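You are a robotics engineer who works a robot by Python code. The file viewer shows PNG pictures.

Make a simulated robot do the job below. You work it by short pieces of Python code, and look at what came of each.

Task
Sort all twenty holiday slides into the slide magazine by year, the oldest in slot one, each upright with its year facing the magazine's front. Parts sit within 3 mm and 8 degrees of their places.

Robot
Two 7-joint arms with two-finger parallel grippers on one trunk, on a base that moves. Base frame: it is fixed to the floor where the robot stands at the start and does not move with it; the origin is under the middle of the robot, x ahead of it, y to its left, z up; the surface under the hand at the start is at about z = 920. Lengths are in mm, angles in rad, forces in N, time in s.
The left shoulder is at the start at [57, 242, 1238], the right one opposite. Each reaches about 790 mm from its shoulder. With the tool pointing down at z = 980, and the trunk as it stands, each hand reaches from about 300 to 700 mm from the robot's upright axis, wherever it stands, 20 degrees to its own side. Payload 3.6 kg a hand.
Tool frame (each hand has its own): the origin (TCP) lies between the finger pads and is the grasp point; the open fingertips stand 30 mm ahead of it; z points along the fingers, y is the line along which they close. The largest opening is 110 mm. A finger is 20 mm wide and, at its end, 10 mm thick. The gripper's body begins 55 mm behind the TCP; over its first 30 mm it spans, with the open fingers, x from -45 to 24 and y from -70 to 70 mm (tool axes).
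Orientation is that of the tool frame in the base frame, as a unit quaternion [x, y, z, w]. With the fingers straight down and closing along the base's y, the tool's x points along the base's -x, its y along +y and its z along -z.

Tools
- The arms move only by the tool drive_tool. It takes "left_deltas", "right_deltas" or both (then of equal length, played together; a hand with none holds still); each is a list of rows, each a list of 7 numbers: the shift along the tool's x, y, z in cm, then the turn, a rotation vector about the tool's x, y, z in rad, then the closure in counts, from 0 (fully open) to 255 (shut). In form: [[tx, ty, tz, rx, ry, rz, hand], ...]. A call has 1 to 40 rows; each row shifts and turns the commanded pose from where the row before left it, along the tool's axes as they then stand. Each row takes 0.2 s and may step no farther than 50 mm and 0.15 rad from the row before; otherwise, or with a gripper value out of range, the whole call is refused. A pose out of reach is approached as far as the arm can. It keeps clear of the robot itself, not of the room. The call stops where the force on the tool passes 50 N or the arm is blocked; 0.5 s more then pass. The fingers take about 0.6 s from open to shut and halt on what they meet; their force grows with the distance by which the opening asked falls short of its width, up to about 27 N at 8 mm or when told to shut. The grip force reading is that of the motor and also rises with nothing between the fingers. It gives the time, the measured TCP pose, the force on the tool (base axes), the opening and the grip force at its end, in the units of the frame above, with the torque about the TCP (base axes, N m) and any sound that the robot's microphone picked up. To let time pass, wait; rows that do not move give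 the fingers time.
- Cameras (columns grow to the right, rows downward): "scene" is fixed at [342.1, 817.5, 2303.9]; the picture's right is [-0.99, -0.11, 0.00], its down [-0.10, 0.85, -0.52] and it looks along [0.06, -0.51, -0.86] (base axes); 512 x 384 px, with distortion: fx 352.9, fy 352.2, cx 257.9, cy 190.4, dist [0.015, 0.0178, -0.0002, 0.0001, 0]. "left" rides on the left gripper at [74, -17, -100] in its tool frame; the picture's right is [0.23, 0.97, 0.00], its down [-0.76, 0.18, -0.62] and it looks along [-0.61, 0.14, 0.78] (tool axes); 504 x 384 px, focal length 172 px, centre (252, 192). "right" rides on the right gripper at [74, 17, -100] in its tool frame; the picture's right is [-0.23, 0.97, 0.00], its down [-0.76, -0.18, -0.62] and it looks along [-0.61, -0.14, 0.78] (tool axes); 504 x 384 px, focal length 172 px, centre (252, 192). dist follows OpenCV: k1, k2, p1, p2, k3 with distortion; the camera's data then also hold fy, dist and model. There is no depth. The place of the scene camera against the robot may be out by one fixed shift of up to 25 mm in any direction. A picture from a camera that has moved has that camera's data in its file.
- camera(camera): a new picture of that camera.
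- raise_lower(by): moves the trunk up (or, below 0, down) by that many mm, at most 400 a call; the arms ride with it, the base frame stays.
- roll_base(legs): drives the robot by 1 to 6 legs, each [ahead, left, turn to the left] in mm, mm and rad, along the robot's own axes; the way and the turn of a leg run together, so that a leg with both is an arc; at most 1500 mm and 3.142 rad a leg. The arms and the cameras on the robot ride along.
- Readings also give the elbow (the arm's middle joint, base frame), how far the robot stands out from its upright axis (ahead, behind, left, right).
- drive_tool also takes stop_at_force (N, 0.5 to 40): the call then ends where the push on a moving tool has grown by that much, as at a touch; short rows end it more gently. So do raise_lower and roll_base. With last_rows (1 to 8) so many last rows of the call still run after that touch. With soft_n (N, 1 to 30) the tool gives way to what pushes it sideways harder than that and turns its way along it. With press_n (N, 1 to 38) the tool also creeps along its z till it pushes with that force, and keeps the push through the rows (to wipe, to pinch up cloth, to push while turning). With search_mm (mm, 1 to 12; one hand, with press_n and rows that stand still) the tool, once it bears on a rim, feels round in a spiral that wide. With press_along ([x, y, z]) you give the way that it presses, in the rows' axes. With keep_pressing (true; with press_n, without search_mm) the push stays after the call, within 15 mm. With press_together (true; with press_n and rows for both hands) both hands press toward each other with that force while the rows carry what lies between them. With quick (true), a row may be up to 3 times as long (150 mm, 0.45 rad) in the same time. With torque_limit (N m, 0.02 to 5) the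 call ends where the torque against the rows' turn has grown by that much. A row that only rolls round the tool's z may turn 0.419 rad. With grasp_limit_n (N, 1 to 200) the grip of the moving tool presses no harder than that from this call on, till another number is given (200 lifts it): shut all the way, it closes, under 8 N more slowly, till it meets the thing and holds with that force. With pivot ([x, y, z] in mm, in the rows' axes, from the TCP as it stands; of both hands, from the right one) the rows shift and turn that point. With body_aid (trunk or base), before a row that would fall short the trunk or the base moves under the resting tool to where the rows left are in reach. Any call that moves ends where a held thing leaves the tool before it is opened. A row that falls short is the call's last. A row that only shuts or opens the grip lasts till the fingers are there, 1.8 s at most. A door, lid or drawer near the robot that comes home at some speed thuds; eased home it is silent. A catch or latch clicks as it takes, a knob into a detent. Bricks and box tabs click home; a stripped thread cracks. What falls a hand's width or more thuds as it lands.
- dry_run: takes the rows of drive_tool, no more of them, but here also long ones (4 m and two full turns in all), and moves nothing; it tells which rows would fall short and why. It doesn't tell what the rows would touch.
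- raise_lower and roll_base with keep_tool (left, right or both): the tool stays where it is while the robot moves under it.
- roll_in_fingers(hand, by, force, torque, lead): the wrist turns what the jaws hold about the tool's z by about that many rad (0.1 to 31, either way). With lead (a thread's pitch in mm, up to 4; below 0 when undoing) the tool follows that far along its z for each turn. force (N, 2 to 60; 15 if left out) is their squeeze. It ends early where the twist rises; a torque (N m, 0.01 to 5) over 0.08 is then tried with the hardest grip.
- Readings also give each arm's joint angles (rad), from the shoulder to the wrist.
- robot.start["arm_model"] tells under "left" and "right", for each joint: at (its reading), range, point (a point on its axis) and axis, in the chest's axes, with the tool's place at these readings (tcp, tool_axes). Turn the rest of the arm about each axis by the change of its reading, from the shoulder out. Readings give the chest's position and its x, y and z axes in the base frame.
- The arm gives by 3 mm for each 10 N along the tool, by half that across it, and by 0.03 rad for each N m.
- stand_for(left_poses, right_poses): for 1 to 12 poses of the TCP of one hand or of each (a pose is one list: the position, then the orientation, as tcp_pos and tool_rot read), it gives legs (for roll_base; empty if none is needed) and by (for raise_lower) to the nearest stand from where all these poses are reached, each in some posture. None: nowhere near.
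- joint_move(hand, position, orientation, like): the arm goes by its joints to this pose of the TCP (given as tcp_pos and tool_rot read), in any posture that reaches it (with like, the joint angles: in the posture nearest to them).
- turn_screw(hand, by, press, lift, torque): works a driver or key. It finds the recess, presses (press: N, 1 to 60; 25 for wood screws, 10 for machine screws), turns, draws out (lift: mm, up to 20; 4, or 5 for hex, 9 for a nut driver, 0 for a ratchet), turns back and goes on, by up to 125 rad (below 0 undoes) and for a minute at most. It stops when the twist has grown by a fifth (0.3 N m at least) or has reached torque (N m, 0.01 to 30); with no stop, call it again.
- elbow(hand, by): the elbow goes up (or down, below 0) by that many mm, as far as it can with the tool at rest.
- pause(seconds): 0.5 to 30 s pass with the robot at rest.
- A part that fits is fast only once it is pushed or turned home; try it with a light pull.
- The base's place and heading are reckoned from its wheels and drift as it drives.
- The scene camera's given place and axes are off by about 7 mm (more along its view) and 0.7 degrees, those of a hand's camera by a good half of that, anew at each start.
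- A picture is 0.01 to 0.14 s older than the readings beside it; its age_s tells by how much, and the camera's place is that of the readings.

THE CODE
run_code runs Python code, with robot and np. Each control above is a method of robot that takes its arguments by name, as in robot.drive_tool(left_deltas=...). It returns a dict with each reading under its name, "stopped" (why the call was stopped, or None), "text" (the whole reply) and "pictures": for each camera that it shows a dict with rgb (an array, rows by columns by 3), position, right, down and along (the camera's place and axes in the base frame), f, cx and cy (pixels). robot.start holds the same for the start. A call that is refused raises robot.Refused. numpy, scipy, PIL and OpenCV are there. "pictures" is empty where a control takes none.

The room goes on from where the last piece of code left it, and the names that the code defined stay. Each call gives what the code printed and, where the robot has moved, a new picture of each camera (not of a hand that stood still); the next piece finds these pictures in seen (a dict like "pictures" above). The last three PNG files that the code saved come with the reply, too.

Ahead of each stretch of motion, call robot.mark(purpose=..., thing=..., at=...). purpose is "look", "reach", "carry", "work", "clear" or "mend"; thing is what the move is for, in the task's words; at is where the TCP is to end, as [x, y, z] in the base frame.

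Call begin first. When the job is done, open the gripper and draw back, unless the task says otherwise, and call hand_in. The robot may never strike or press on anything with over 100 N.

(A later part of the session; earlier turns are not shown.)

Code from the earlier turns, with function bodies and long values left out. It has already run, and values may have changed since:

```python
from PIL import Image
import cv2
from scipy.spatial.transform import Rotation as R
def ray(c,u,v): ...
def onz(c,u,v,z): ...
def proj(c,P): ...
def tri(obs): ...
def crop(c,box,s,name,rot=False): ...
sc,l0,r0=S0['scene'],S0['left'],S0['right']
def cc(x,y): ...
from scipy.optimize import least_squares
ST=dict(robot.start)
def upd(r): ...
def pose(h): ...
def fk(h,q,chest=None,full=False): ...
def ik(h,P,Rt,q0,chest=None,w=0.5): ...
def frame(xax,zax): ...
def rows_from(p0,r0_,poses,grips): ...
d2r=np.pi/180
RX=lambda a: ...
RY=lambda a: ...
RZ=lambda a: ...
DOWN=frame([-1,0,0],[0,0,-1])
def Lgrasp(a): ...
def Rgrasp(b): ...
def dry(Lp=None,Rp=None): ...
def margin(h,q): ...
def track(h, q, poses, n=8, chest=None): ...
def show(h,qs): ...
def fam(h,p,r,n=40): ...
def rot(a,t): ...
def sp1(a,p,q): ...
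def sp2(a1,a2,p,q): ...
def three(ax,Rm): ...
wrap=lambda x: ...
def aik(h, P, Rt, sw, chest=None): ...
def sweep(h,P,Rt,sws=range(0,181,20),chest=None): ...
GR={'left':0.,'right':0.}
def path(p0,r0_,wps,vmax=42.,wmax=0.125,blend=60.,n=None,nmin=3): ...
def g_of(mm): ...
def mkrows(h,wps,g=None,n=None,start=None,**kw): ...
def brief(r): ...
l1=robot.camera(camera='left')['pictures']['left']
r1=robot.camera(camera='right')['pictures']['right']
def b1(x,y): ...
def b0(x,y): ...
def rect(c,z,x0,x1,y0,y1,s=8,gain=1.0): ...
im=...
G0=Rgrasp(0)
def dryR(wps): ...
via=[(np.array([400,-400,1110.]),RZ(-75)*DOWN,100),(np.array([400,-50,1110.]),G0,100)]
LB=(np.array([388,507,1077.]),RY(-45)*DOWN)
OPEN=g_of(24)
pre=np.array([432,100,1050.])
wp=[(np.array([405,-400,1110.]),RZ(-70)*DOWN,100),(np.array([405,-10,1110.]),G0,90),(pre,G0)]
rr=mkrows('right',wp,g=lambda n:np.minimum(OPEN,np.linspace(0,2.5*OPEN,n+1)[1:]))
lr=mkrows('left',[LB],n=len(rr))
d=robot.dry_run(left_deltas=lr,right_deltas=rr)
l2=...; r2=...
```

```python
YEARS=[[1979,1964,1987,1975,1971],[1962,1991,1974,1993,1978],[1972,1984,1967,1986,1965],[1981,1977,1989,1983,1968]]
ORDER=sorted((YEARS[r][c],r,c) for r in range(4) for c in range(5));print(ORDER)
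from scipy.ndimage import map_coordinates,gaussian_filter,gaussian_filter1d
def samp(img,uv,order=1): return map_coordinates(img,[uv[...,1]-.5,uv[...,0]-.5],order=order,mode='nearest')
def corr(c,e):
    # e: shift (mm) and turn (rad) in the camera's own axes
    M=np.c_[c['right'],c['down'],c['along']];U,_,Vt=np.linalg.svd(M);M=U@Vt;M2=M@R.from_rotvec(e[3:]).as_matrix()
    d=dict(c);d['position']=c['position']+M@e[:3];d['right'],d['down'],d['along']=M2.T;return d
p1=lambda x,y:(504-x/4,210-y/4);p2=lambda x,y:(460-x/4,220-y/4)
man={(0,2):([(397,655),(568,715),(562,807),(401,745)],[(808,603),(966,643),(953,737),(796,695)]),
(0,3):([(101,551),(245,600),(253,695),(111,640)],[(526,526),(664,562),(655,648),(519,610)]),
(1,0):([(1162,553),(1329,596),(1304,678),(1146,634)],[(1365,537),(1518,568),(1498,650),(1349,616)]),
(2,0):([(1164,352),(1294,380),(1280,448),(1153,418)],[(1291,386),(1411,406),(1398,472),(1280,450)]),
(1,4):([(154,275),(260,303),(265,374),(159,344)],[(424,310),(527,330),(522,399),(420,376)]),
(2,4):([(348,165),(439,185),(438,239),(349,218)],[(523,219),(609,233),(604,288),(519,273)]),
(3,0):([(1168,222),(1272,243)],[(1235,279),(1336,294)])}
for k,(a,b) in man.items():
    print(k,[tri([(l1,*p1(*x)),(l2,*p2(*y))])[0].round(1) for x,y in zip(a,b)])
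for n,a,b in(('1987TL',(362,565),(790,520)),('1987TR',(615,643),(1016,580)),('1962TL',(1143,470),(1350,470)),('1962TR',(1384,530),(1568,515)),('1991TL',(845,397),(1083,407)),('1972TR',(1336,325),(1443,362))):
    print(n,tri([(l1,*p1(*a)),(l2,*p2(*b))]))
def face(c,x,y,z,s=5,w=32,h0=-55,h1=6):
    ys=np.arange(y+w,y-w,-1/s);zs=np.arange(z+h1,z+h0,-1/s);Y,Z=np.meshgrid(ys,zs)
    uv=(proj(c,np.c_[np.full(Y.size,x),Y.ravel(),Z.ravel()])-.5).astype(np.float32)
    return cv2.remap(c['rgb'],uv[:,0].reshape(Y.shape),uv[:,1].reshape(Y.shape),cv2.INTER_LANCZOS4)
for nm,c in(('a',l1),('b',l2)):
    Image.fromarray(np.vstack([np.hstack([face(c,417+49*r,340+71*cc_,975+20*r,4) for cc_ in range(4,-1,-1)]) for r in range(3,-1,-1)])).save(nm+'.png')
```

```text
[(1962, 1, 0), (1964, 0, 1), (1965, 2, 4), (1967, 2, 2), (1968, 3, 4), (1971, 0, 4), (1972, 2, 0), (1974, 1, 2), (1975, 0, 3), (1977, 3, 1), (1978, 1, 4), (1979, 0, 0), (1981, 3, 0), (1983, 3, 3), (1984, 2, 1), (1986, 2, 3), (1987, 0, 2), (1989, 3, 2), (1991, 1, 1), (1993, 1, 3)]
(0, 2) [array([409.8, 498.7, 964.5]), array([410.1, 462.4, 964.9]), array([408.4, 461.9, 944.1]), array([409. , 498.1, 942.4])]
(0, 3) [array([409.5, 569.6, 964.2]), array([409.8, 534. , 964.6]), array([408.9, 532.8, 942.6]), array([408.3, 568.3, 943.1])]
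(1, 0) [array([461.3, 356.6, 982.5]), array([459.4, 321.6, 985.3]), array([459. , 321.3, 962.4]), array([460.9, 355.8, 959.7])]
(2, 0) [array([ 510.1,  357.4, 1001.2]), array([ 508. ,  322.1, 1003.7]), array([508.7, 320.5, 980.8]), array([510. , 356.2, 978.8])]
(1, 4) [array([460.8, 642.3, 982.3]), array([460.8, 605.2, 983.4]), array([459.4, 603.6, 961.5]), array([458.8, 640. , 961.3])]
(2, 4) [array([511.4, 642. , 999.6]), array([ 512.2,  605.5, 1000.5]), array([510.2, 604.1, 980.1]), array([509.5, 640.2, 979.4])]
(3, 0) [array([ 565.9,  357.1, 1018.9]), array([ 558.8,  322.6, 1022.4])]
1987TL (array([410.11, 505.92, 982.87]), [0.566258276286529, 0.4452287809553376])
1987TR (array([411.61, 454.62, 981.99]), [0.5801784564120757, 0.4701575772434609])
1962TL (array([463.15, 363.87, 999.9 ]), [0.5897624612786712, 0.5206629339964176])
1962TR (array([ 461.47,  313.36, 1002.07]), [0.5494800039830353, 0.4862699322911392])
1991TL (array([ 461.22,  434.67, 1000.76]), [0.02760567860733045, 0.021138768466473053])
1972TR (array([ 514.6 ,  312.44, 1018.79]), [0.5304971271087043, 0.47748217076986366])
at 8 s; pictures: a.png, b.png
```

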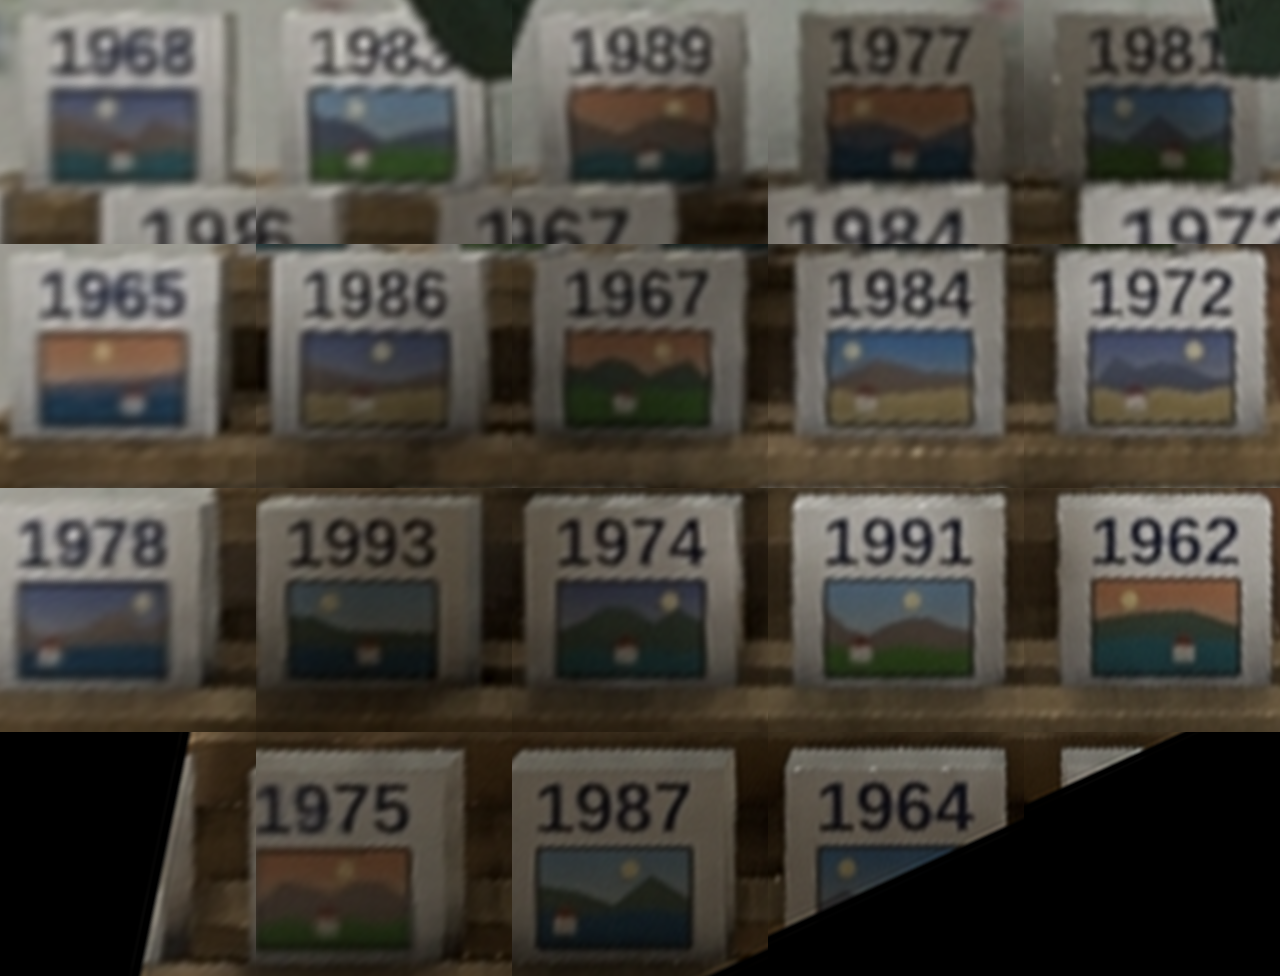

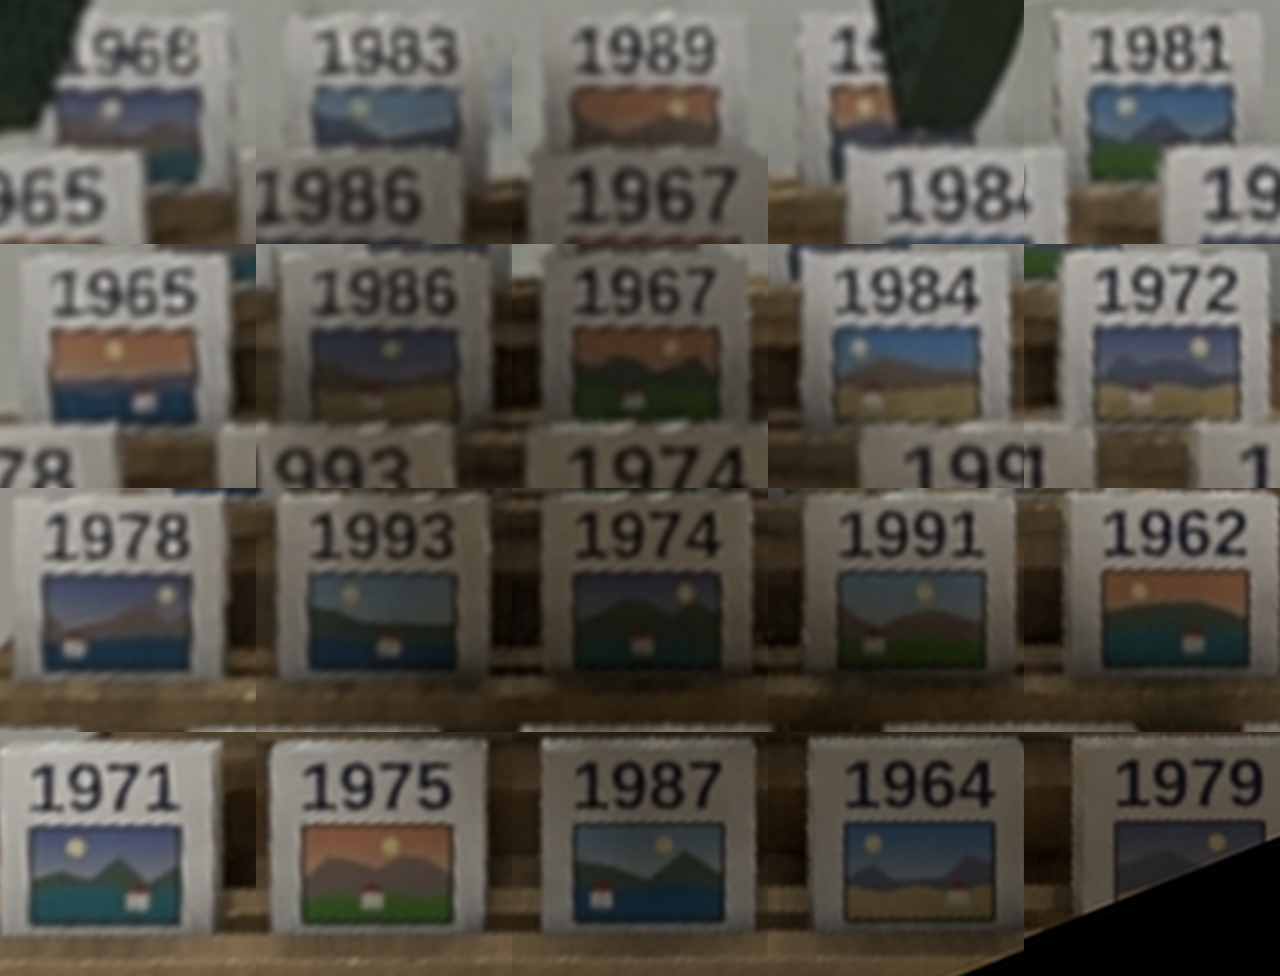

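```python
def gray(c,s=0.0):
    g=(c['rgb'].astype(float)/255).mean(2)
    return gaussian_filter(g,s) if s else g
def find_edge(c,img,P,dirv,outv,rng_=2.0,sign=1,step=0.1):
    """P: points on a 3D edge; dirv: edge direction; outv: 3D way to the 'outside'. sign +1: outside brighter. returns uv, normal, strength"""
    uv=proj(c,P);t=proj(c,P+0.5*np.array(dirv))-uv;t/=np.linalg.norm(t,axis=1)[:,None];n=np.c_[-t[:,1],t[:,0]]
    o=proj(c,P+0.5*np.array(outv))-uv;n*=np.sign((n*o).sum(1))[:,None]
    s=np.arange(-rng_-1.5,rng_+1.5+1e-6,step);pr=samp(img,uv[:,None]+n[:,None]*s[None,:,None],3)
    g=sign*gaussian_filter1d(pr,0.45/step,axis=1,order=1)/step;g[:,np.abs(s)>rng_]=-9
    k=g.argmax(1);st=g.max(1);st[np.abs(s[k])>rng_-step*1.01]=0
    return uv+n*s[k][:,None],n,st
# rack model from window edges
def rackP(p,r,c_,w,h):
    x0,y0,z0,yaw,px,py,pz=p[:7]
    loc=np.c_[np.full(len(w),r*px),c_*py+w,r*pz+h];return RZ(yaw).apply(loc)+[x0,y0,z0]
pr_=np.array([409.5,338.5,964.5,0,50.3,71,18.2,18.2,22.]);pr_=np.r_[pr_,np.zeros(6),np.zeros(40)]
cams=[l1,l2];skip={(0,0,0),(0,0,1),(0,0,4),(0,3,0),(1,0,0),(1,3,4),(1,3,1)}
for it in range(4):
    obs=[]
    for ci,c0 in enumerate(cams):
        c=corr(c0,pr_[9:15]);img=gray(c0)
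        for r_ in range(4):
            for c_ in range(5):
                if (ci,r_,c_) in skip: continue
                dy,dx=pr_[15+r_*5+c_],pr_[35+r_*5+c_];H=12 if (ci==1 and r_==3) else 19
                for kind,t in(('L',np.linspace(2,H,8)),('R',np.linspace(2,H,8)),('T',np.linspace(-15,15,10))):
                    w,h={'L':(np.full(len(t),pr_[7]),-t),'R':(np.full(len(t),-pr_[7]),-t),'T':(t,0*t)}[kind]
                    uv,n,st=find_edge(c,img,rackP(pr_,r_,c_,w+dy,h)+[dx,0,0],[0,1,0] if kind=='T' else [0,0,1],{'L':[0,1,0],'R':[0,-1,0],'T':[0,0,1]}[kind],1.6 if it==0 else 1.0)
                    ok=st>0.02
                    if ok.sum()>3: obs.append((ci,r_,c_,kind,t[ok],uv[ok],n[ok]))
    def res(p):
        cs=[corr(c,p[9:15]) for c in cams];out=[]
        for ci,r_,c_,kind,t,uv,n in obs:
            w,h={'L':(np.full(len(t),p[7]),-t),'R':(np.full(len(t),-p[7]),-t),'T':(t,0*t)}[kind]
            out.append(((proj(cs[ci],rackP(p,r_,c_,w+p[15+r_*5+c_],h)+[p[35+r_*5+c_],0,0])-uv)*n).sum(1)/0.3)
        return np.r_[np.concatenate(out),p[9:12]/2.5,p[12:15]/0.005,p[15:35]/1.0,p[35:55]/0.4,(p[8]-22)]
    s=least_squares(res,pr_,loss='soft_l1');pr_=s.x
    print(it,len(obs),np.sqrt(np.mean(s.fun**2))*0.3,pr_[:9],pr_[9:12],pr_[12:15]/d2r)
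print(pr_[15:35].reshape(4,5));print(pr_[35:].reshape(4,5))
c=corr(l2,pr_[9:15]);c1=corr(l1,pr_[9:15])
ims=[]
for cam,r_,c_ in((c,0,1),(c,0,2),(c1,0,2),(c1,1,0)):
    P=rackP(pr_,r_,c_,np.array([pr_[15+r_*5+c_]]),np.array([0.]))[0];ims.append(face(cam,P[0],P[1],P[2],10,32,-30,26))
Image.fromarray(np.vstack([np.hstack(ims[:2]),np.hstack(ims[2:])])).save('a.png')
def toolcam(h,c):
    p,r_=pose(h);return r_.inv().apply(c['position']-p),[r_.inv().apply(c[k]) for k in('right','down','along')]
print(toolcam('right',r2))
im=Image.fromarray((255*(r2['rgb']/255.)**0.7).astype(np.uint8)).crop((195,138,315,238)).resize((1440,1200),Image.BICUBIC);im.save('b.png')
im=Image.fromarray((255*(r1['rgb']/255.)**0.7).astype(np.uint8))
o=Image.new('RGB',(1600,1000));o.paste(im.crop((125,150,205,250)).resize((800,1000),Image.BICUBIC),(0,0));o.paste(im.crop((315,125,395,225)).resize((800,1000),Image.BICUBIC),(800,0));o.save('c.png')
```

```text
0 95 0.1710662997019892 [412.14 338.41 964.26   0.29  50.8   71.04  18.24  18.31  22.  ] [-0.02 -1.1   2.05] [-0.03  0.04  0.03]
1 99 0.1713798897984339 [412.53 338.43 963.4    0.19  50.77  71.02  18.27  18.3   22.  ] [ 0.04 -1.88  2.77] [-0.02 -0.03  0.06]
2 99 0.1705681077767329 [412.73 338.46 963.37   0.18  50.78  71.02  18.24  18.3   22.  ] [ 0.03 -1.84  3.04] [-0.   -0.03  0.07]
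3 99 0.17126212231353818 [412.68 338.46 963.45   0.19  50.77  71.02  18.25  18.3   22.  ] [ 0.03 -1.78  2.95] [-0.01 -0.03  0.07]
[[-0.    0.12  0.17  0.23 -0.04]
 [-0.01  0.04  0.07  0.09  0.07]
 [-0.    0.01  0.03  0.03  0.14]
 [-0.18 -0.12 -0.13 -0.04 -0.54]]
[[ 0.   -0.13  0.04  0.1  -0.06]
 [-0.19 -0.06 -0.01  0.24  0.18]
 [-0.35 -0.19  0.07 -0.    0.34]
 [-0.04 -0.   -0.    0.09 -0.02]]
(array([ 72.08,  19.58, -98.99]), [array([-0.22,  0.97,  0.  ]), array([-0.76, -0.18, -0.62]), array([-0.61, -0.14,  0.78])])
at 8 s; pictures: a.png, b.png, c.png
```

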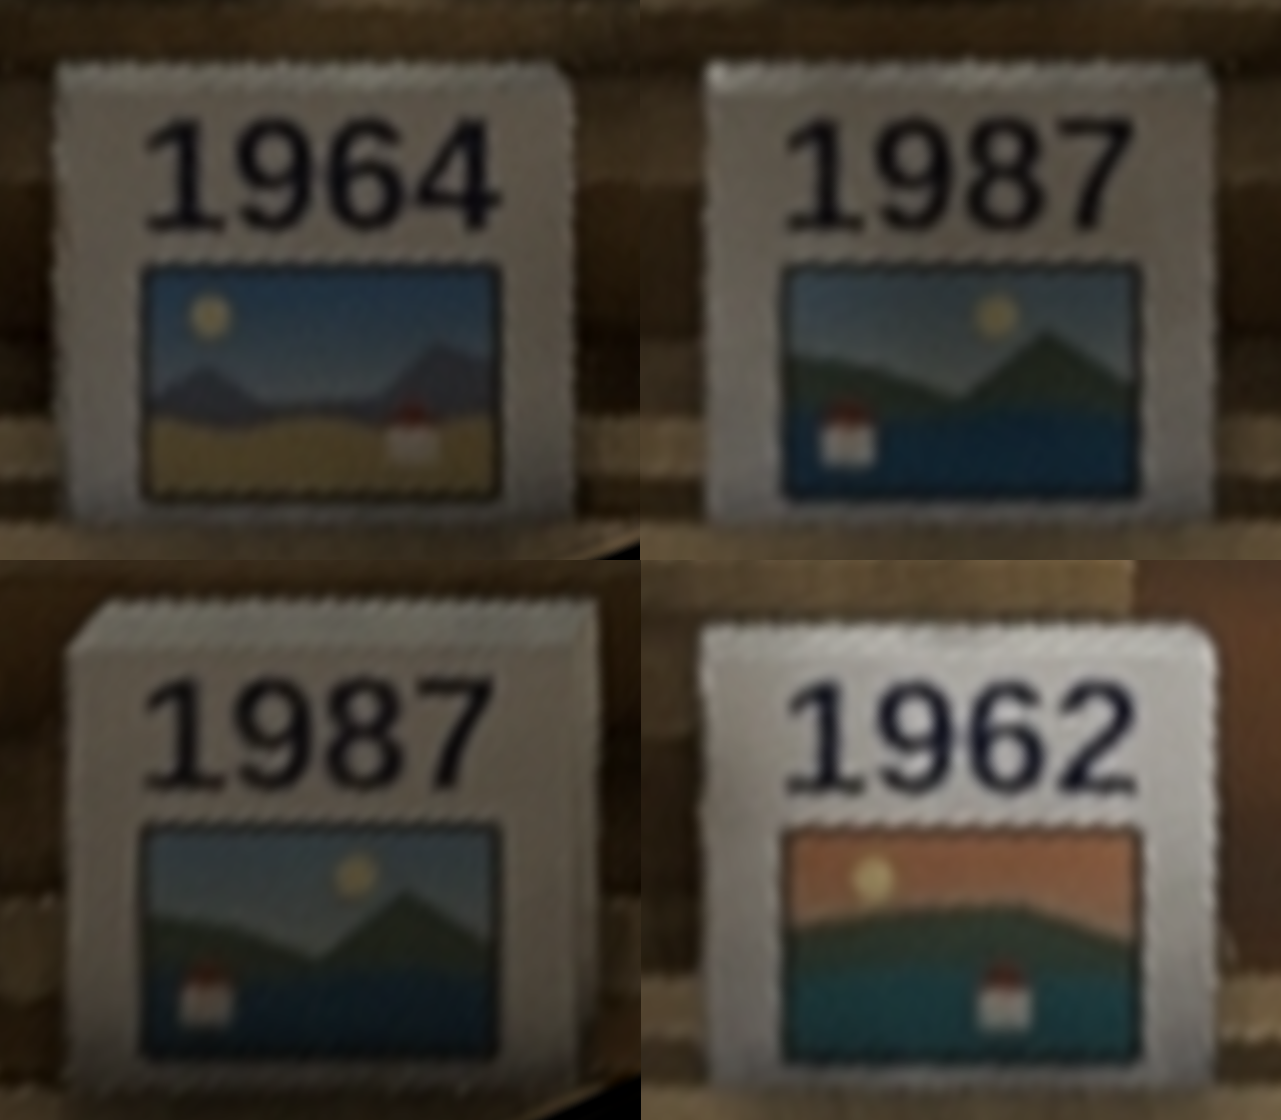

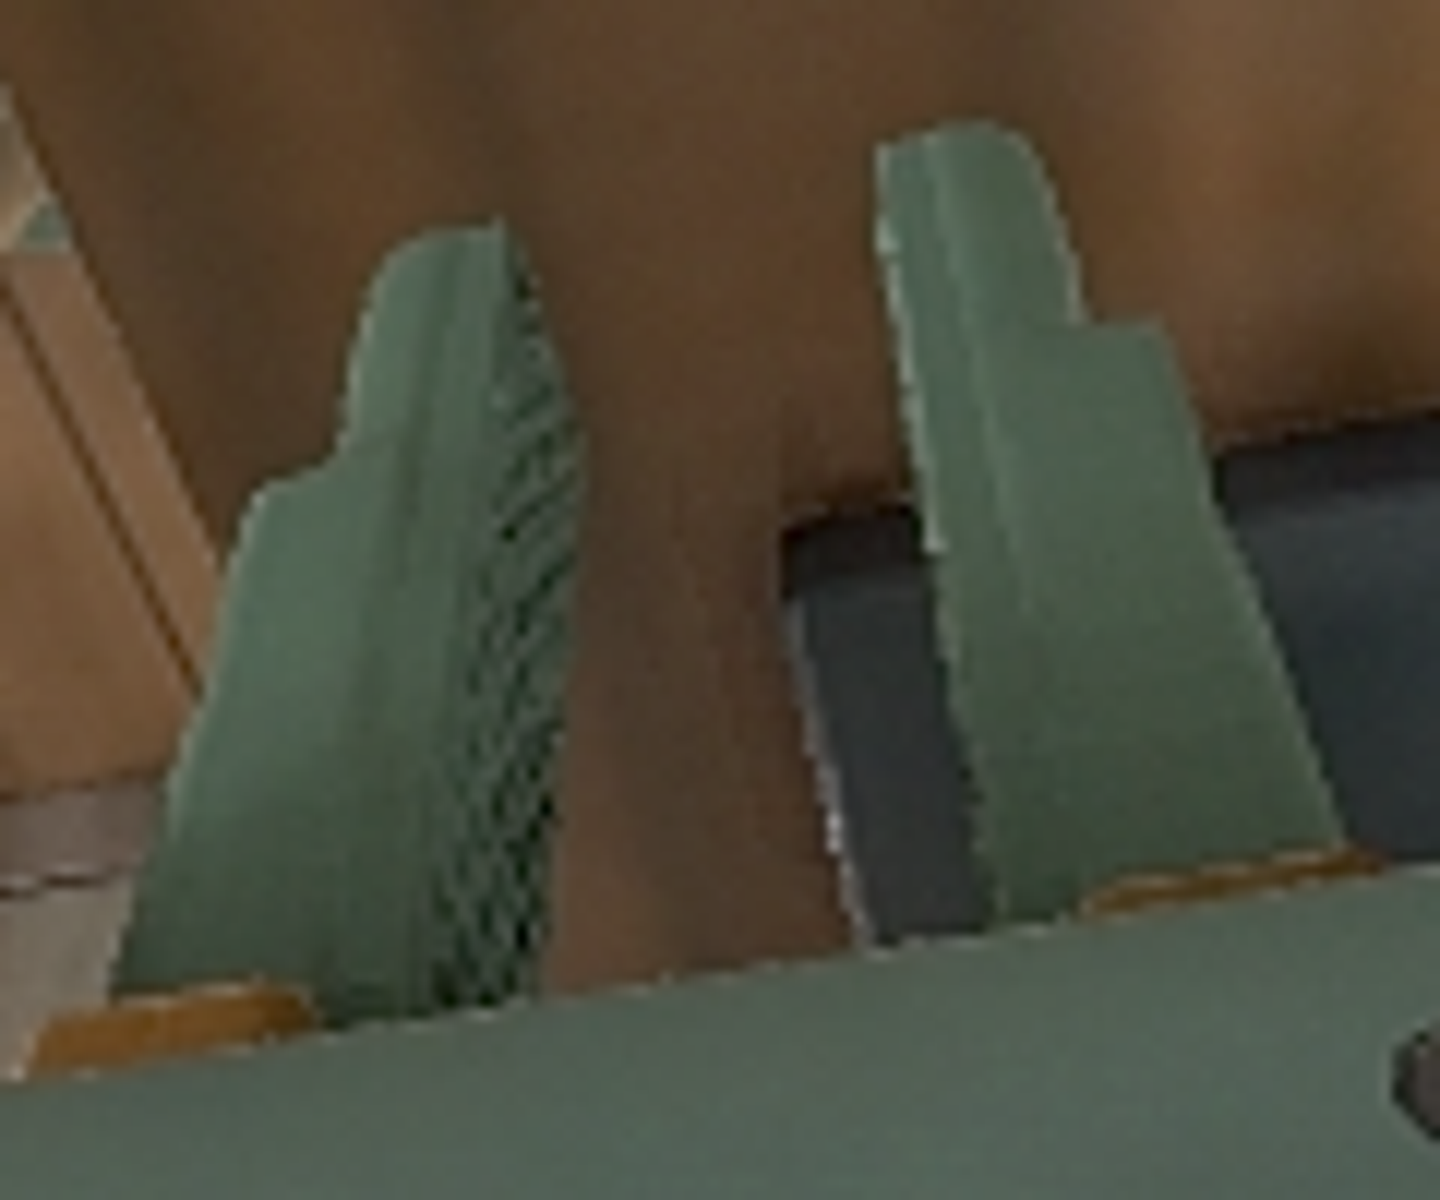

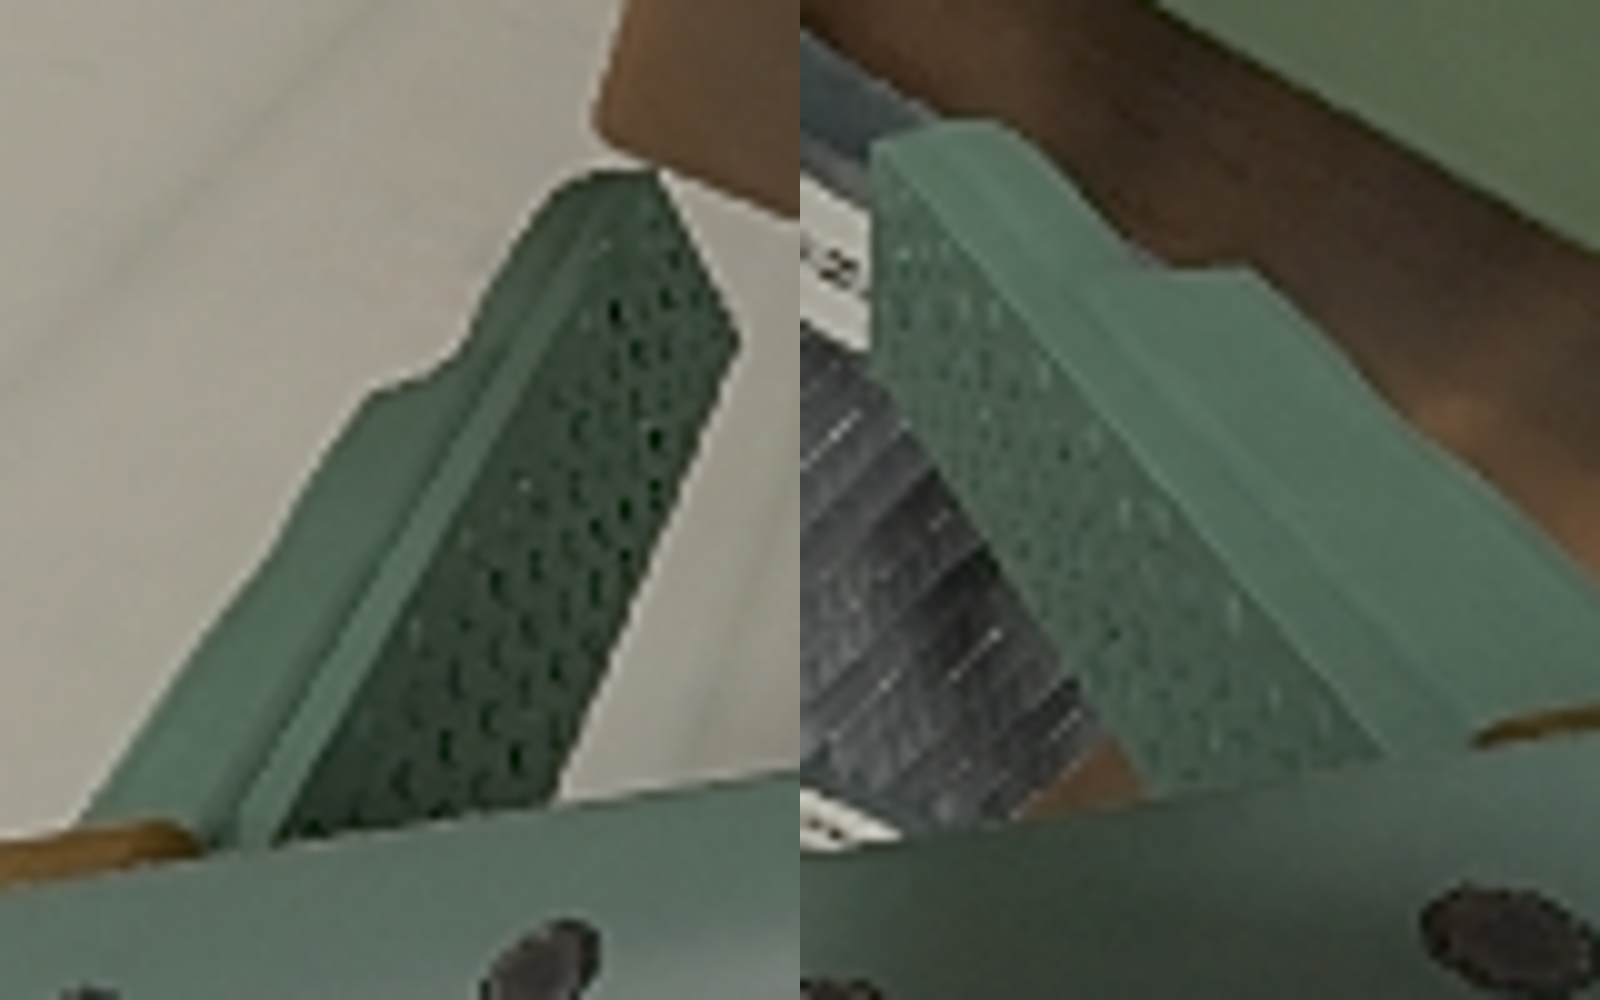

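```python
def camM(c):
    M=np.c_[c['right'],c['down'],c['along']];U,_,Vt=np.linalg.svd(M);return U@Vt
reads=[(r0,robot.start['right_tcp_pos'],robot.start['right_tool_rot'],robot.start['right_joint angles'],robot.start['chest position']),
(r1,[410.3,-532.0,1035.1],[0.423,0.906,0.001,0.0],[2.0,1.452,-1.969,1.616,-2.098,1.805,-2.679],[37.6,-0.2,1238.7]),
(r2,ST['right_tcp_pos'],ST['right_tool_rot'],ST['right_joint angles'],ST['chest position'])]
Ms=[]
for c,p,q,j,cp in reads:
    Rt=R.from_quat(q);Mt=Rt.inv()*R.from_matrix(camM(c));Ms.append(Mt)
    print('cam in tool',Rt.inv().apply(c['position']-p),Mt.as_rotvec()*1000,'fk',fk('right',j,(np.array(cp),np.array(ST['chest axes']).T))[0],'read',p,'fromcam',c['position']-Rt.apply([74,17,-100]))
CM0=R.concatenate(Ms).mean();CP0=np.array([74,17,-100.])
def tcam(e):
    M=CM0.as_matrix();return corr(dict(position=CP0,right=M[:,0],down=M[:,1],along=M[:,2],f=171.9,cx=252.,cy=192.),e)
fp=np.array([[10,-55.05,30],[-10,-55.05,30],[10,55.05,30],[-10,55.05,30],[10,-12.05,30],[-10,-12.05,30],[10,12.05,30]])
fu=np.array([[190.8,166.8],[199.2,183.8],[322,140],[322,161.5],[236.7,156.3],[243.75,173.4],[267.9,150.25]])
print(proj(tcam(np.zeros(6)),fp)-fu)
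# long pad edges: a second point on each, far up the finger
le=[((-10,-55.05),(125+55.2,150+80)),((10,-55.05),(125+28,150+83)),((10,55.05),(315+58.3,125+74.5)),((-10,55.05),(315+35,125+79)),((-10,-12.05),(195+540/12,138+990/12)),((10,12.05),(195+1000/12,138+915/12))]
def resf(p):
    c=tcam(p[:6]);P=fp.copy();P[:,0]*=p[6]/10;P[:,1]+=np.sign(P[:,1])*p[7];out=[((proj(c,P)-fu)/0.3).ravel()]
    for (x,y),uv in le:
        x*=p[6]/10;y+=np.sign(y)*p[7];a,b=proj(c,[[x,y,30],[x,y,-30]]);t=(b-a)/np.linalg.norm(b-a);d=np.array(uv)-a;out.append([(t[0]*d[1]-t[1]*d[0])/0.4])
    return np.r_[np.concatenate(out),p[:3]/2.5,p[3:6]/0.005,(p[6]-10)/0.5,p[7]/0.5]
s=least_squares(resf,np.r_[np.zeros(6),10,0]);print(s.x[:3],s.x[3:6]/d2r,s.x[6:],s.fun);print(tcam(s.x[:6])['position'])
cov=np.linalg.inv(s.jac.T@s.jac);print(np.sqrt(np.diag(cov))*[1,1,1,57,57,57,1,1]);ER=s.x[:6].copy()
```

```text
cam in tool [ 74.23  14.95 -99.65] [-479.69 -603.36 1722.4 ] fk [ 408.35  -45.8  1196.38] read [409.0, -44.0, 1196.9] fromcam [ 408.77  -46.05 1196.55]
cam in tool [  73.81   15.88 -100.71] [-478.31 -601.39 1721.4 ] fk [ 408.65 -532.62 1034.65] read [410.3, -532.0, 1035.1] fromcam [ 409.56 -532.87 1035.81]
cam in tool [ 72.08  19.58 -98.99] [-477.97 -603.38 1720.84] fk [ 430.23  100.75 1048.57] read [430.5, 101.6, 1048.7] fromcam [ 433.08   99.68 1047.69]
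[[-2.38  2.81]
 [-1.27  3.57]
 [-4.44  2.4 ]
 [-4.58  2.77]
 [-1.14  3.37]
 [-1.97  5.49]
 [-4.15  3.48]]
[-2.76  3.4   0.7 ] [ 0.17  0.15 -0.41] [9.49 0.77] [-1.24 -1.56  0.02 -0.72  0.74 -2.33 -1.42 -3.37  3.88  1.01 -0.91  6.1   0.51  0.54 -0.87 -0.11 -1.79  0.46  0.05  0.34 -1.1   1.36  0.28  0.58  0.53 -1.42
 -1.02  1.55]
[  71.61   13.62 -101.58]
[0.33 0.45 0.5  0.16 0.14 0.09 0.1  0.14]
at 8 s; pictures: none, as the robot has not moved
```

```python
robot.mark(purpose='reach',thing='holiday slide 1962',at=[463,340,1049])
r=robot.roll_base(legs=[[32,239,0]]);brief(r);print(r['robot x, y, heading'],r['chest position'])
r3=robot.camera(camera='right')['pictures']['right']
def view(c,box,s,name,gm=0.7):
    im=Image.fromarray((255*(c['rgb']/255.)**gm).astype(np.uint8)).crop(box);im=im.resize((int(im.width*s),int(im.height*s)),Image.BICUBIC)
    if name: im.save(name)
    return im
view(r3,(130,0,430,240),5,'a.png')
```

```text
t=10.1 stopped=None
 left: [424.9, 741.1, 1077.4] [0.003, 0.924, -0.001, 0.383] F=[0.5, -0.3, -0.3] open=110.2 q=[0.531, 2.124, -0.925, 2.18, 1.23, -0.25, 0.801]
 right: [464.2, 335.7, 1048.4] [0.708, 0.706, -0.003, 0.0] F=[-0.7, 0.0, 0.0] open=24.1 q=[1.791, -0.108, -1.696, 1.339, -1.972, 1.766, -0.688]
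[31.1, 239.8, -0.007] [70.3, 235.9, 1237.5]
at 10 s; pictures: scene, right, left, a.png
```

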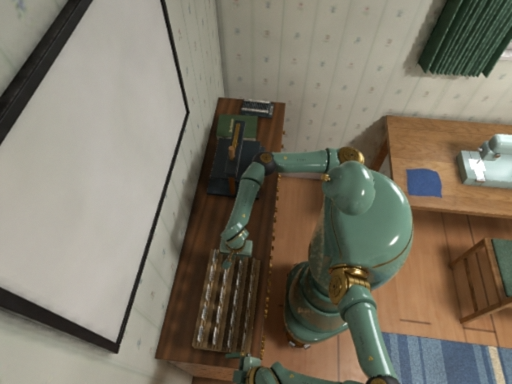

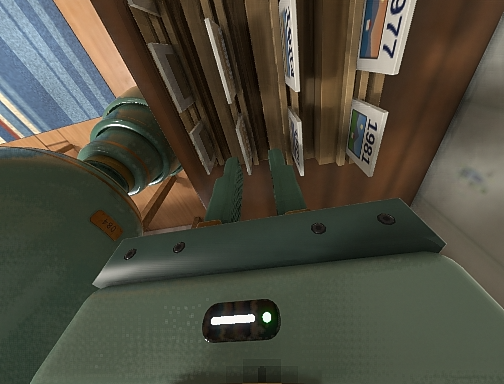

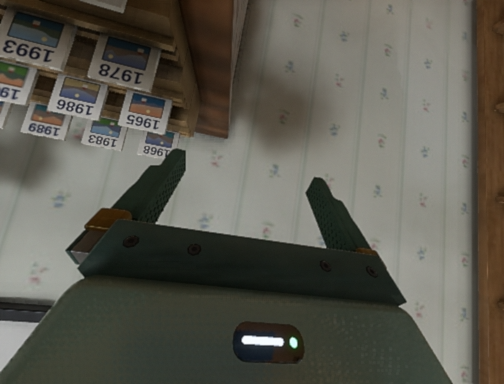

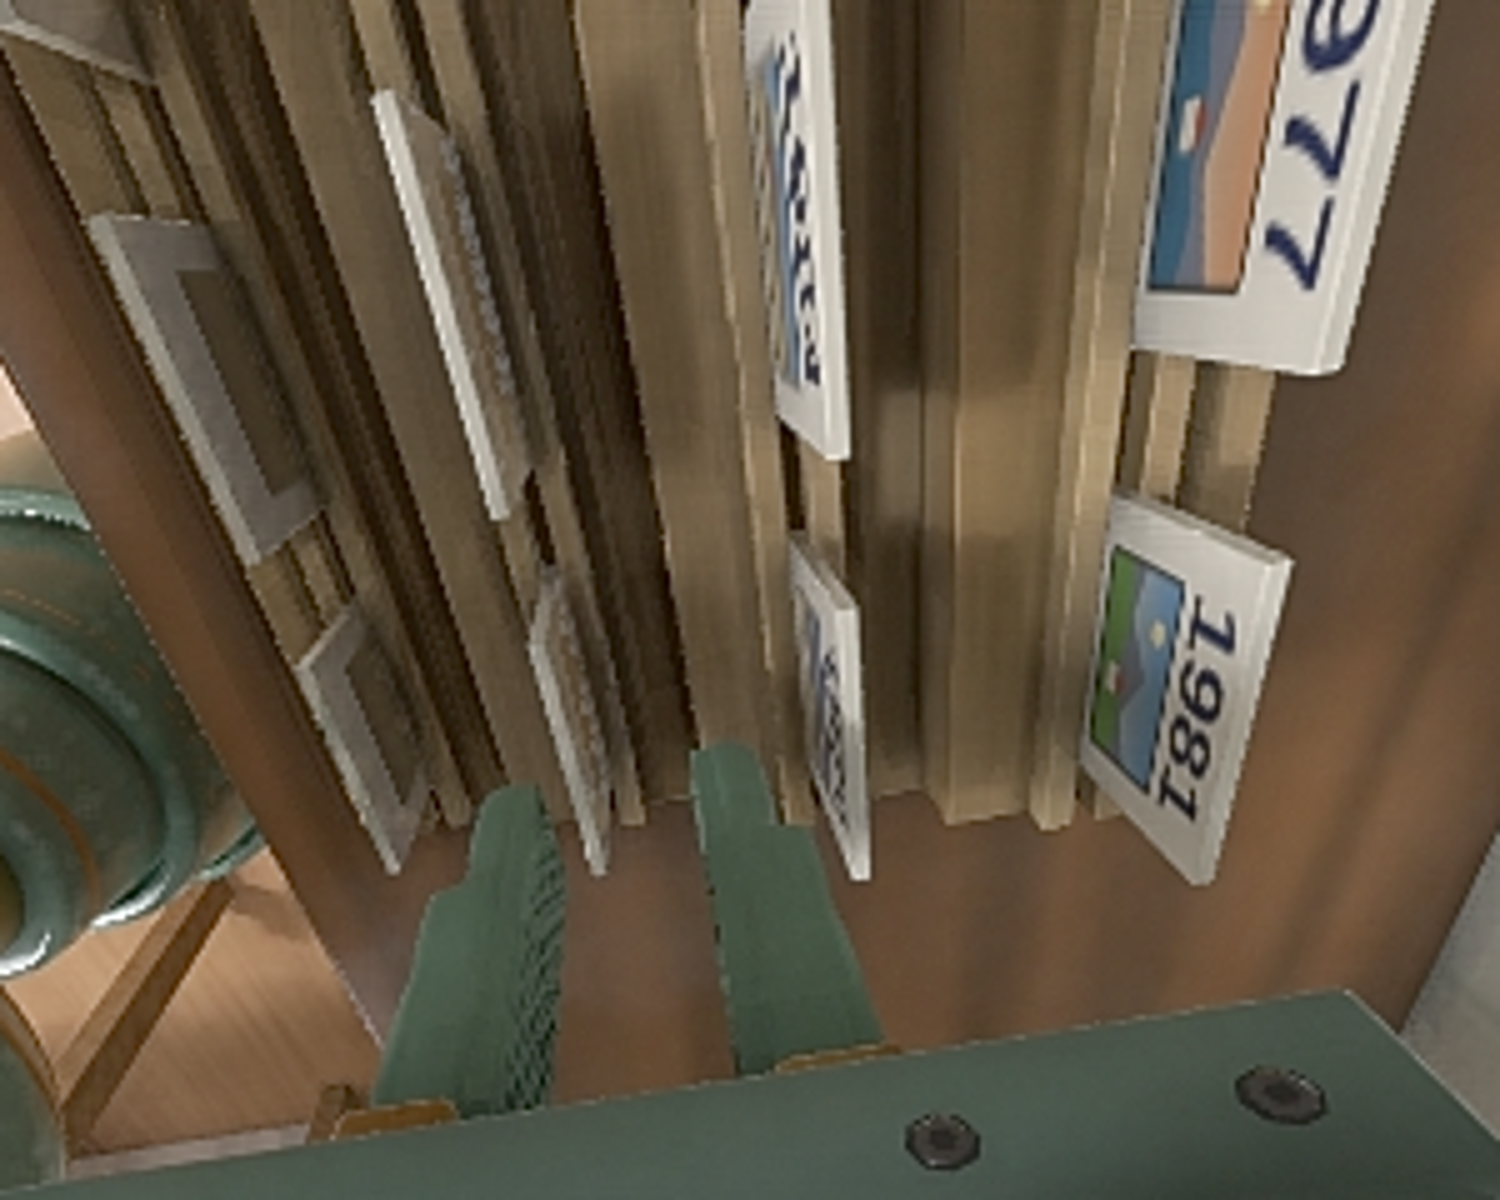

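```python
TH=3.2
def sl(r_,c_): return np.array([50.*r_,70.*c_,18.*r_])
def objcam(Tp,Tr,e=None):
    # camera in the object's frame, given the tool's pose (Tp,Tr) in that frame
    c=tcam(ER if e is None else e);d=dict(c);d['position']=Tp+Tr.apply(c['position'])
    for k in('right','down','along'): d[k]=Tr.apply(c[k])
    return d
def box_edges(cen,cpos,th=TH,w=50.,h=44.,n=12,inset=3.):
    # silhouette edges of an upright slide whose top middle is cen
    out=[];lo=cen+[-th/2,-w/2,-h];hi=cen+[th/2,w/2,0]
    vis=lambda ax,s:(cpos[ax]>hi[ax]) if s>0 else (cpos[ax]<lo[ax])
    for ax in range(3):
        a,b=[i for i in range(3) if i!=ax]
        for sa in(-1,1):
            for sb in(-1,1):
                if vis(a,sa)==vis(b,sb): continue
                P=np.zeros((n,3));P[:,ax]=np.linspace(lo[ax]+min(inset,(hi[ax]-lo[ax])*.35),hi[ax]-min(inset,(hi[ax]-lo[ax])*.35),n)
                P[:,a]=hi[a] if sa>0 else lo[a];P[:,b]=hi[b] if sb>0 else lo[b]
                o=np.zeros(3);o[a]=sa;o[b]=sb;d=np.zeros(3);d[ax]=1
                if ax==0: P=P[[0,n//2,-1]]
                out.append((P,d,o,(ax,sa,sb)))
    return out
cp_=lambda x,y:(130+x/5,y/5)
pts=[(sl(1,1)+[-1.6,25,0],cp_(372,100)),(sl(1,1)+[0,-25,0],cp_(500,519)),(sl(1,0)+[-1.6,25,0],cp_(528,645)),(sl(1,0)+[0,-25,0],cp_(599,875)),(sl(2,0)+[1.6,25,0],cp_(857,603)),(sl(2,0)+[0,-25,0],cp_(862,880)),(sl(2,1)+[0,-25,0],cp_(839,459)),(sl(3,1)+[1.6,-25,0],cp_(1340,370)),(sl(3,0)+[1.6,25,0],cp_(1293,560)),(sl(3,0)+[0,-25,0],cp_(1205,883)),(sl(0,1)+[-1.6,25,0],cp_(88,222)),(sl(0,1)+[0,-25,0],cp_(252,564)),(sl(0,0)+[-1.6,25,0],cp_(298,667)),(sl(0,0)+[0,-25,0],cp_(394,875))]
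P3=np.array([p for p,_ in pts]);U2=np.array([u for _,u in pts]);Tr0=pose('right')[1]
s=least_squares(lambda p:(proj(objcam(p[:3],R.from_rotvec(p[3:])*Tr0),P3)-U2).ravel(),np.r_[50,0,66,0,0,0.]);print(s.x[:3],s.x[3:]/d2r,np.abs(s.fun).max(),np.sqrt(np.mean(s.fun**2)))
def overlay(c0,cam,segs,box,s,name,marks=(),gm=0.7):
    from PIL import ImageDraw
    im=view(c0,box,s,None,gm);d=ImageDraw.Draw(im)
    for P,col in segs:
        uv=(proj(cam,P)-box[:2])*s;d.line([tuple(x) for x in uv],fill=col,width=1)
    for uv,col in marks:
        for x,y in (np.atleast_2d(uv)-box[:2])*s: d.ellipse([x-1.5,y-1.5,x+1.5,y+1.5],fill=col)
    if name: im.save(name)
    return im
def fingermask(Tp,Tr,cam,half,pad=2):
    m=np.zeros((384,504),np.uint8)
    for sg in(-1,1):
        for z0,z1,t in((-60,30.5,11),(-60,13,18)):
            V=np.array([[x,sg*y,z] for x in(-10.5,10.5) for y in(half-1,half+t) for z in(z0,z1)]);uv=proj(cam,Tp+Tr.apply(V))
            cv2.fillConvexPoly(m,cv2.convexHull(np.round(uv-.5).astype(np.int32)),1)
    cv2.fillPoly(m,[np.array([[0,262],[110,241],[398,192],[504,175],[504,384],[0,384]],np.int32)],1)
    return cv2.dilate(m,np.ones((2*pad+1,2*pad+1),np.uint8))
def okpix(uv,m):
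    u=np.floor(uv).astype(int);ok=(u[:,0]>2)&(u[:,0]<501)&(u[:,1]>2)&(u[:,1]<381);ok[ok]=m[u[ok,1],u[ok,0]]==0;return ok
def fit_rack(c0,Tp,Tr,present,sig=(20,20,20,.05,.05,.05),ranges=(3,2,1.2,1.2),half=12,free=False):
    img=c0['rgb'][...,2].astype(float)/255;p=np.zeros(7);m=fingermask(Tp,Tr,objcam(Tp,Tr),half)
    C=lambda p:objcam(Tp+p[:3],R.from_rotvec(p[3:6])*Tr)
    for rg in ranges:
        cam=C(p);obs=[]
        for k in present:
            if (sl(*k)-cam['position'])@cam['along']<30: continue
            for P,d,o,tag in box_edges(sl(*k),cam['position'],h=36):
                if tag[0]!=2 and tag[2]<0: continue
                ok=okpix(proj(cam,P),m)
                if ok.sum()==0: continue
                uv,n,st=find_edge(cam,img,P[ok],d,o,rg,-1);g=st>0.03
                if g.any(): obs.append((P[ok][g],uv[g],n[g],np.minimum(st[g]/0.12,1)))
        P,uv,n,w=[np.concatenate([o[i] for o in obs]) for i in range(4)]
        f=lambda p:np.r_[(((proj(C(p),P)-uv)*n).sum(1)+p[6])*w/0.3,p[:6]/sig,p[6]/0.3]
        s=least_squares(f,p,loss='soft_l1',x_scale=[1,1,1,.005,.005,.005,.3]);p=s.x
    e=((proj(C(p),P)-uv)*n).sum(1)+p[6]
    return Tp+p[:3],R.from_rotvec(p[3:6])*Tr,dict(p=p,n=len(e),med=np.median(np.abs(e)),uv=uv,e=e,sd=np.sqrt(np.diag(np.linalg.inv(s.jac.T@s.jac))))
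PRESENT={(r_,c_) for r_ in range(4) for c_ in range(5)}
Tp,Tr,info=fit_rack(r3,s.x[:3],R.from_rotvec(s.x[3:])*Tr0,PRESENT,ranges=(1.5,1.2,1.2))
print(Tp,(Tr*Tr0.inv()).as_rotvec()/d2r,(Tr*G0.inv()).as_rotvec()/d2r,info['p'][6],info['n'],info['med'],info['sd']*[1,1,1,57,57,57,1])
def toprect(cen): return cen+np.array([[-1.6,-25,0],[1.6,-25,0],[1.6,25,0],[-1.6,25,0],[-1.6,-25,0]])
overlay(r3,objcam(Tp,Tr),[(toprect(sl(*k)),'red') for k in PRESENT if k[1]<3],(130,0,430,200),5,'a.png',[(info['uv'][np.abs(info['e'])<.5],'lime'),(info['uv'][np.abs(info['e'])>=.5],'blue')])
print('rack origin in base',pose('right')[0]-Tp)
```

```text
[60.46 -0.7  69.15] [ 0.13 -0.   -0.11] 0.6245043955096605 0.3329681309904806
[60.3  -0.61 68.84] [-0.19 -0.18 -0.11] [-0.43  0.06 -0.27] -0.12691926251144103 271 0.17187320821581326 [0.08 0.09 0.1  0.08 0.07 0.03 0.03]
rack origin in base [403.9  336.31 979.56]
at 10 s; pictures: a.png
```

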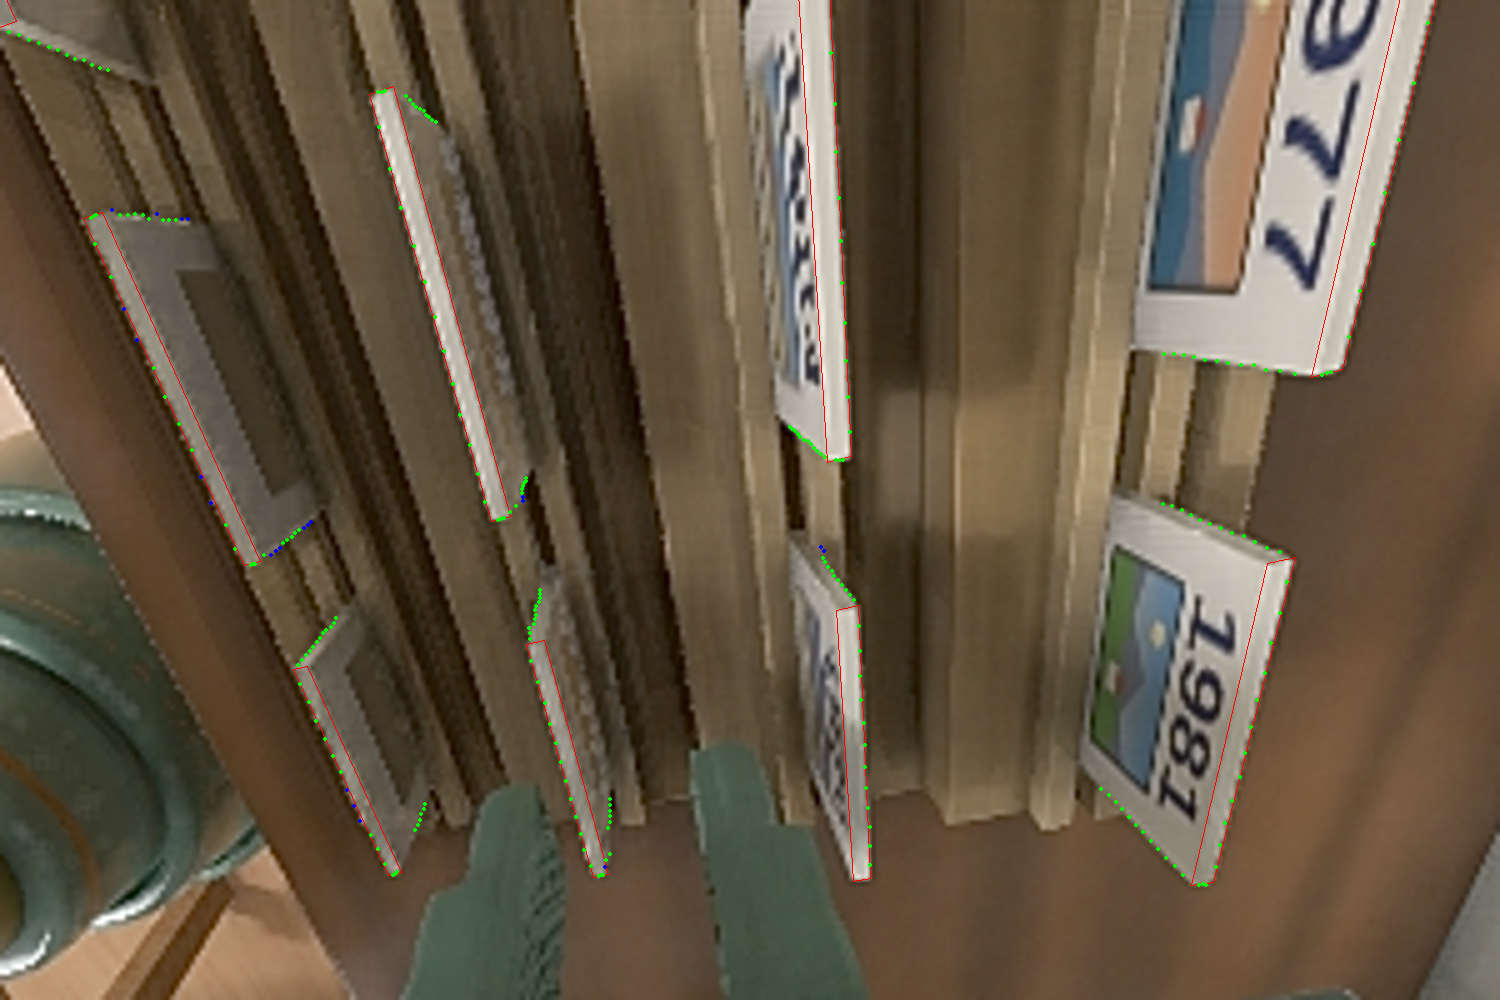

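```python
DEPTH=10.
def obj_to_base(Tp,Tr,P):
    p,r_=pose('right');return p+r_.apply(Tr.inv().apply(np.array(P)-Tp))
tgt=sl(1,0)+[0,0,30-DEPTH]
ps=path(Tp,Tr,[(tgt+[0,0,19],G0,8),(tgt,G0)],vmax=9.)
rr=rows_from(Tp,Tr,ps,np.linspace(OPEN,g_of(16),len(ps)));print(len(rr))
robot.mark(purpose='reach',thing='holiday slide 1962',at=obj_to_base(Tp,Tr,tgt).tolist())
r=robot.drive_tool(right_deltas=rr);brief(r)
r4=robot.camera(camera='right')['pictures']['right']
Tp4,Tr4,info=fit_rack(r4,tgt,G0,PRESENT,half=8)
print(Tp4-tgt,(Tr4*G0.inv()).as_rotvec()/d2r,(Tr4*pose('right')[1].inv()).as_rotvec()/d2r,info['n'],info['med'],pose('right')[0]-Tp4)
overlay(r4,objcam(Tp4,Tr4),[(toprect(sl(*k)),'red') for k in PRESENT if k[1]<2],(170,60,370,230),6,'a.png')
```

```text
6
t=12.0 stopped=None
 left: [424.0, 740.5, 1077.5] [0.003, 0.924, -0.001, 0.383] F=[0.2, -0.1, -0.2] open=110.2 q=[0.531, 2.124, -0.925, 2.18, 1.23, -0.25, 0.801]
 right: [453.9, 334.8, 1019.1] [0.706, 0.708, -0.001, -0.001] F=[-0.8, 0.5, 0.2] open=16.4 q=[1.733, -0.105, -1.723, 1.379, -2.004, 1.712, -0.632]
[-0.33 -0.69  0.49] [-0.16  0.21  0.18] [-0.16  0.05  0.02] 236 0.1250381223775472 [404.23 335.49 980.61]
at 12 s; pictures: scene, right, a.png
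```

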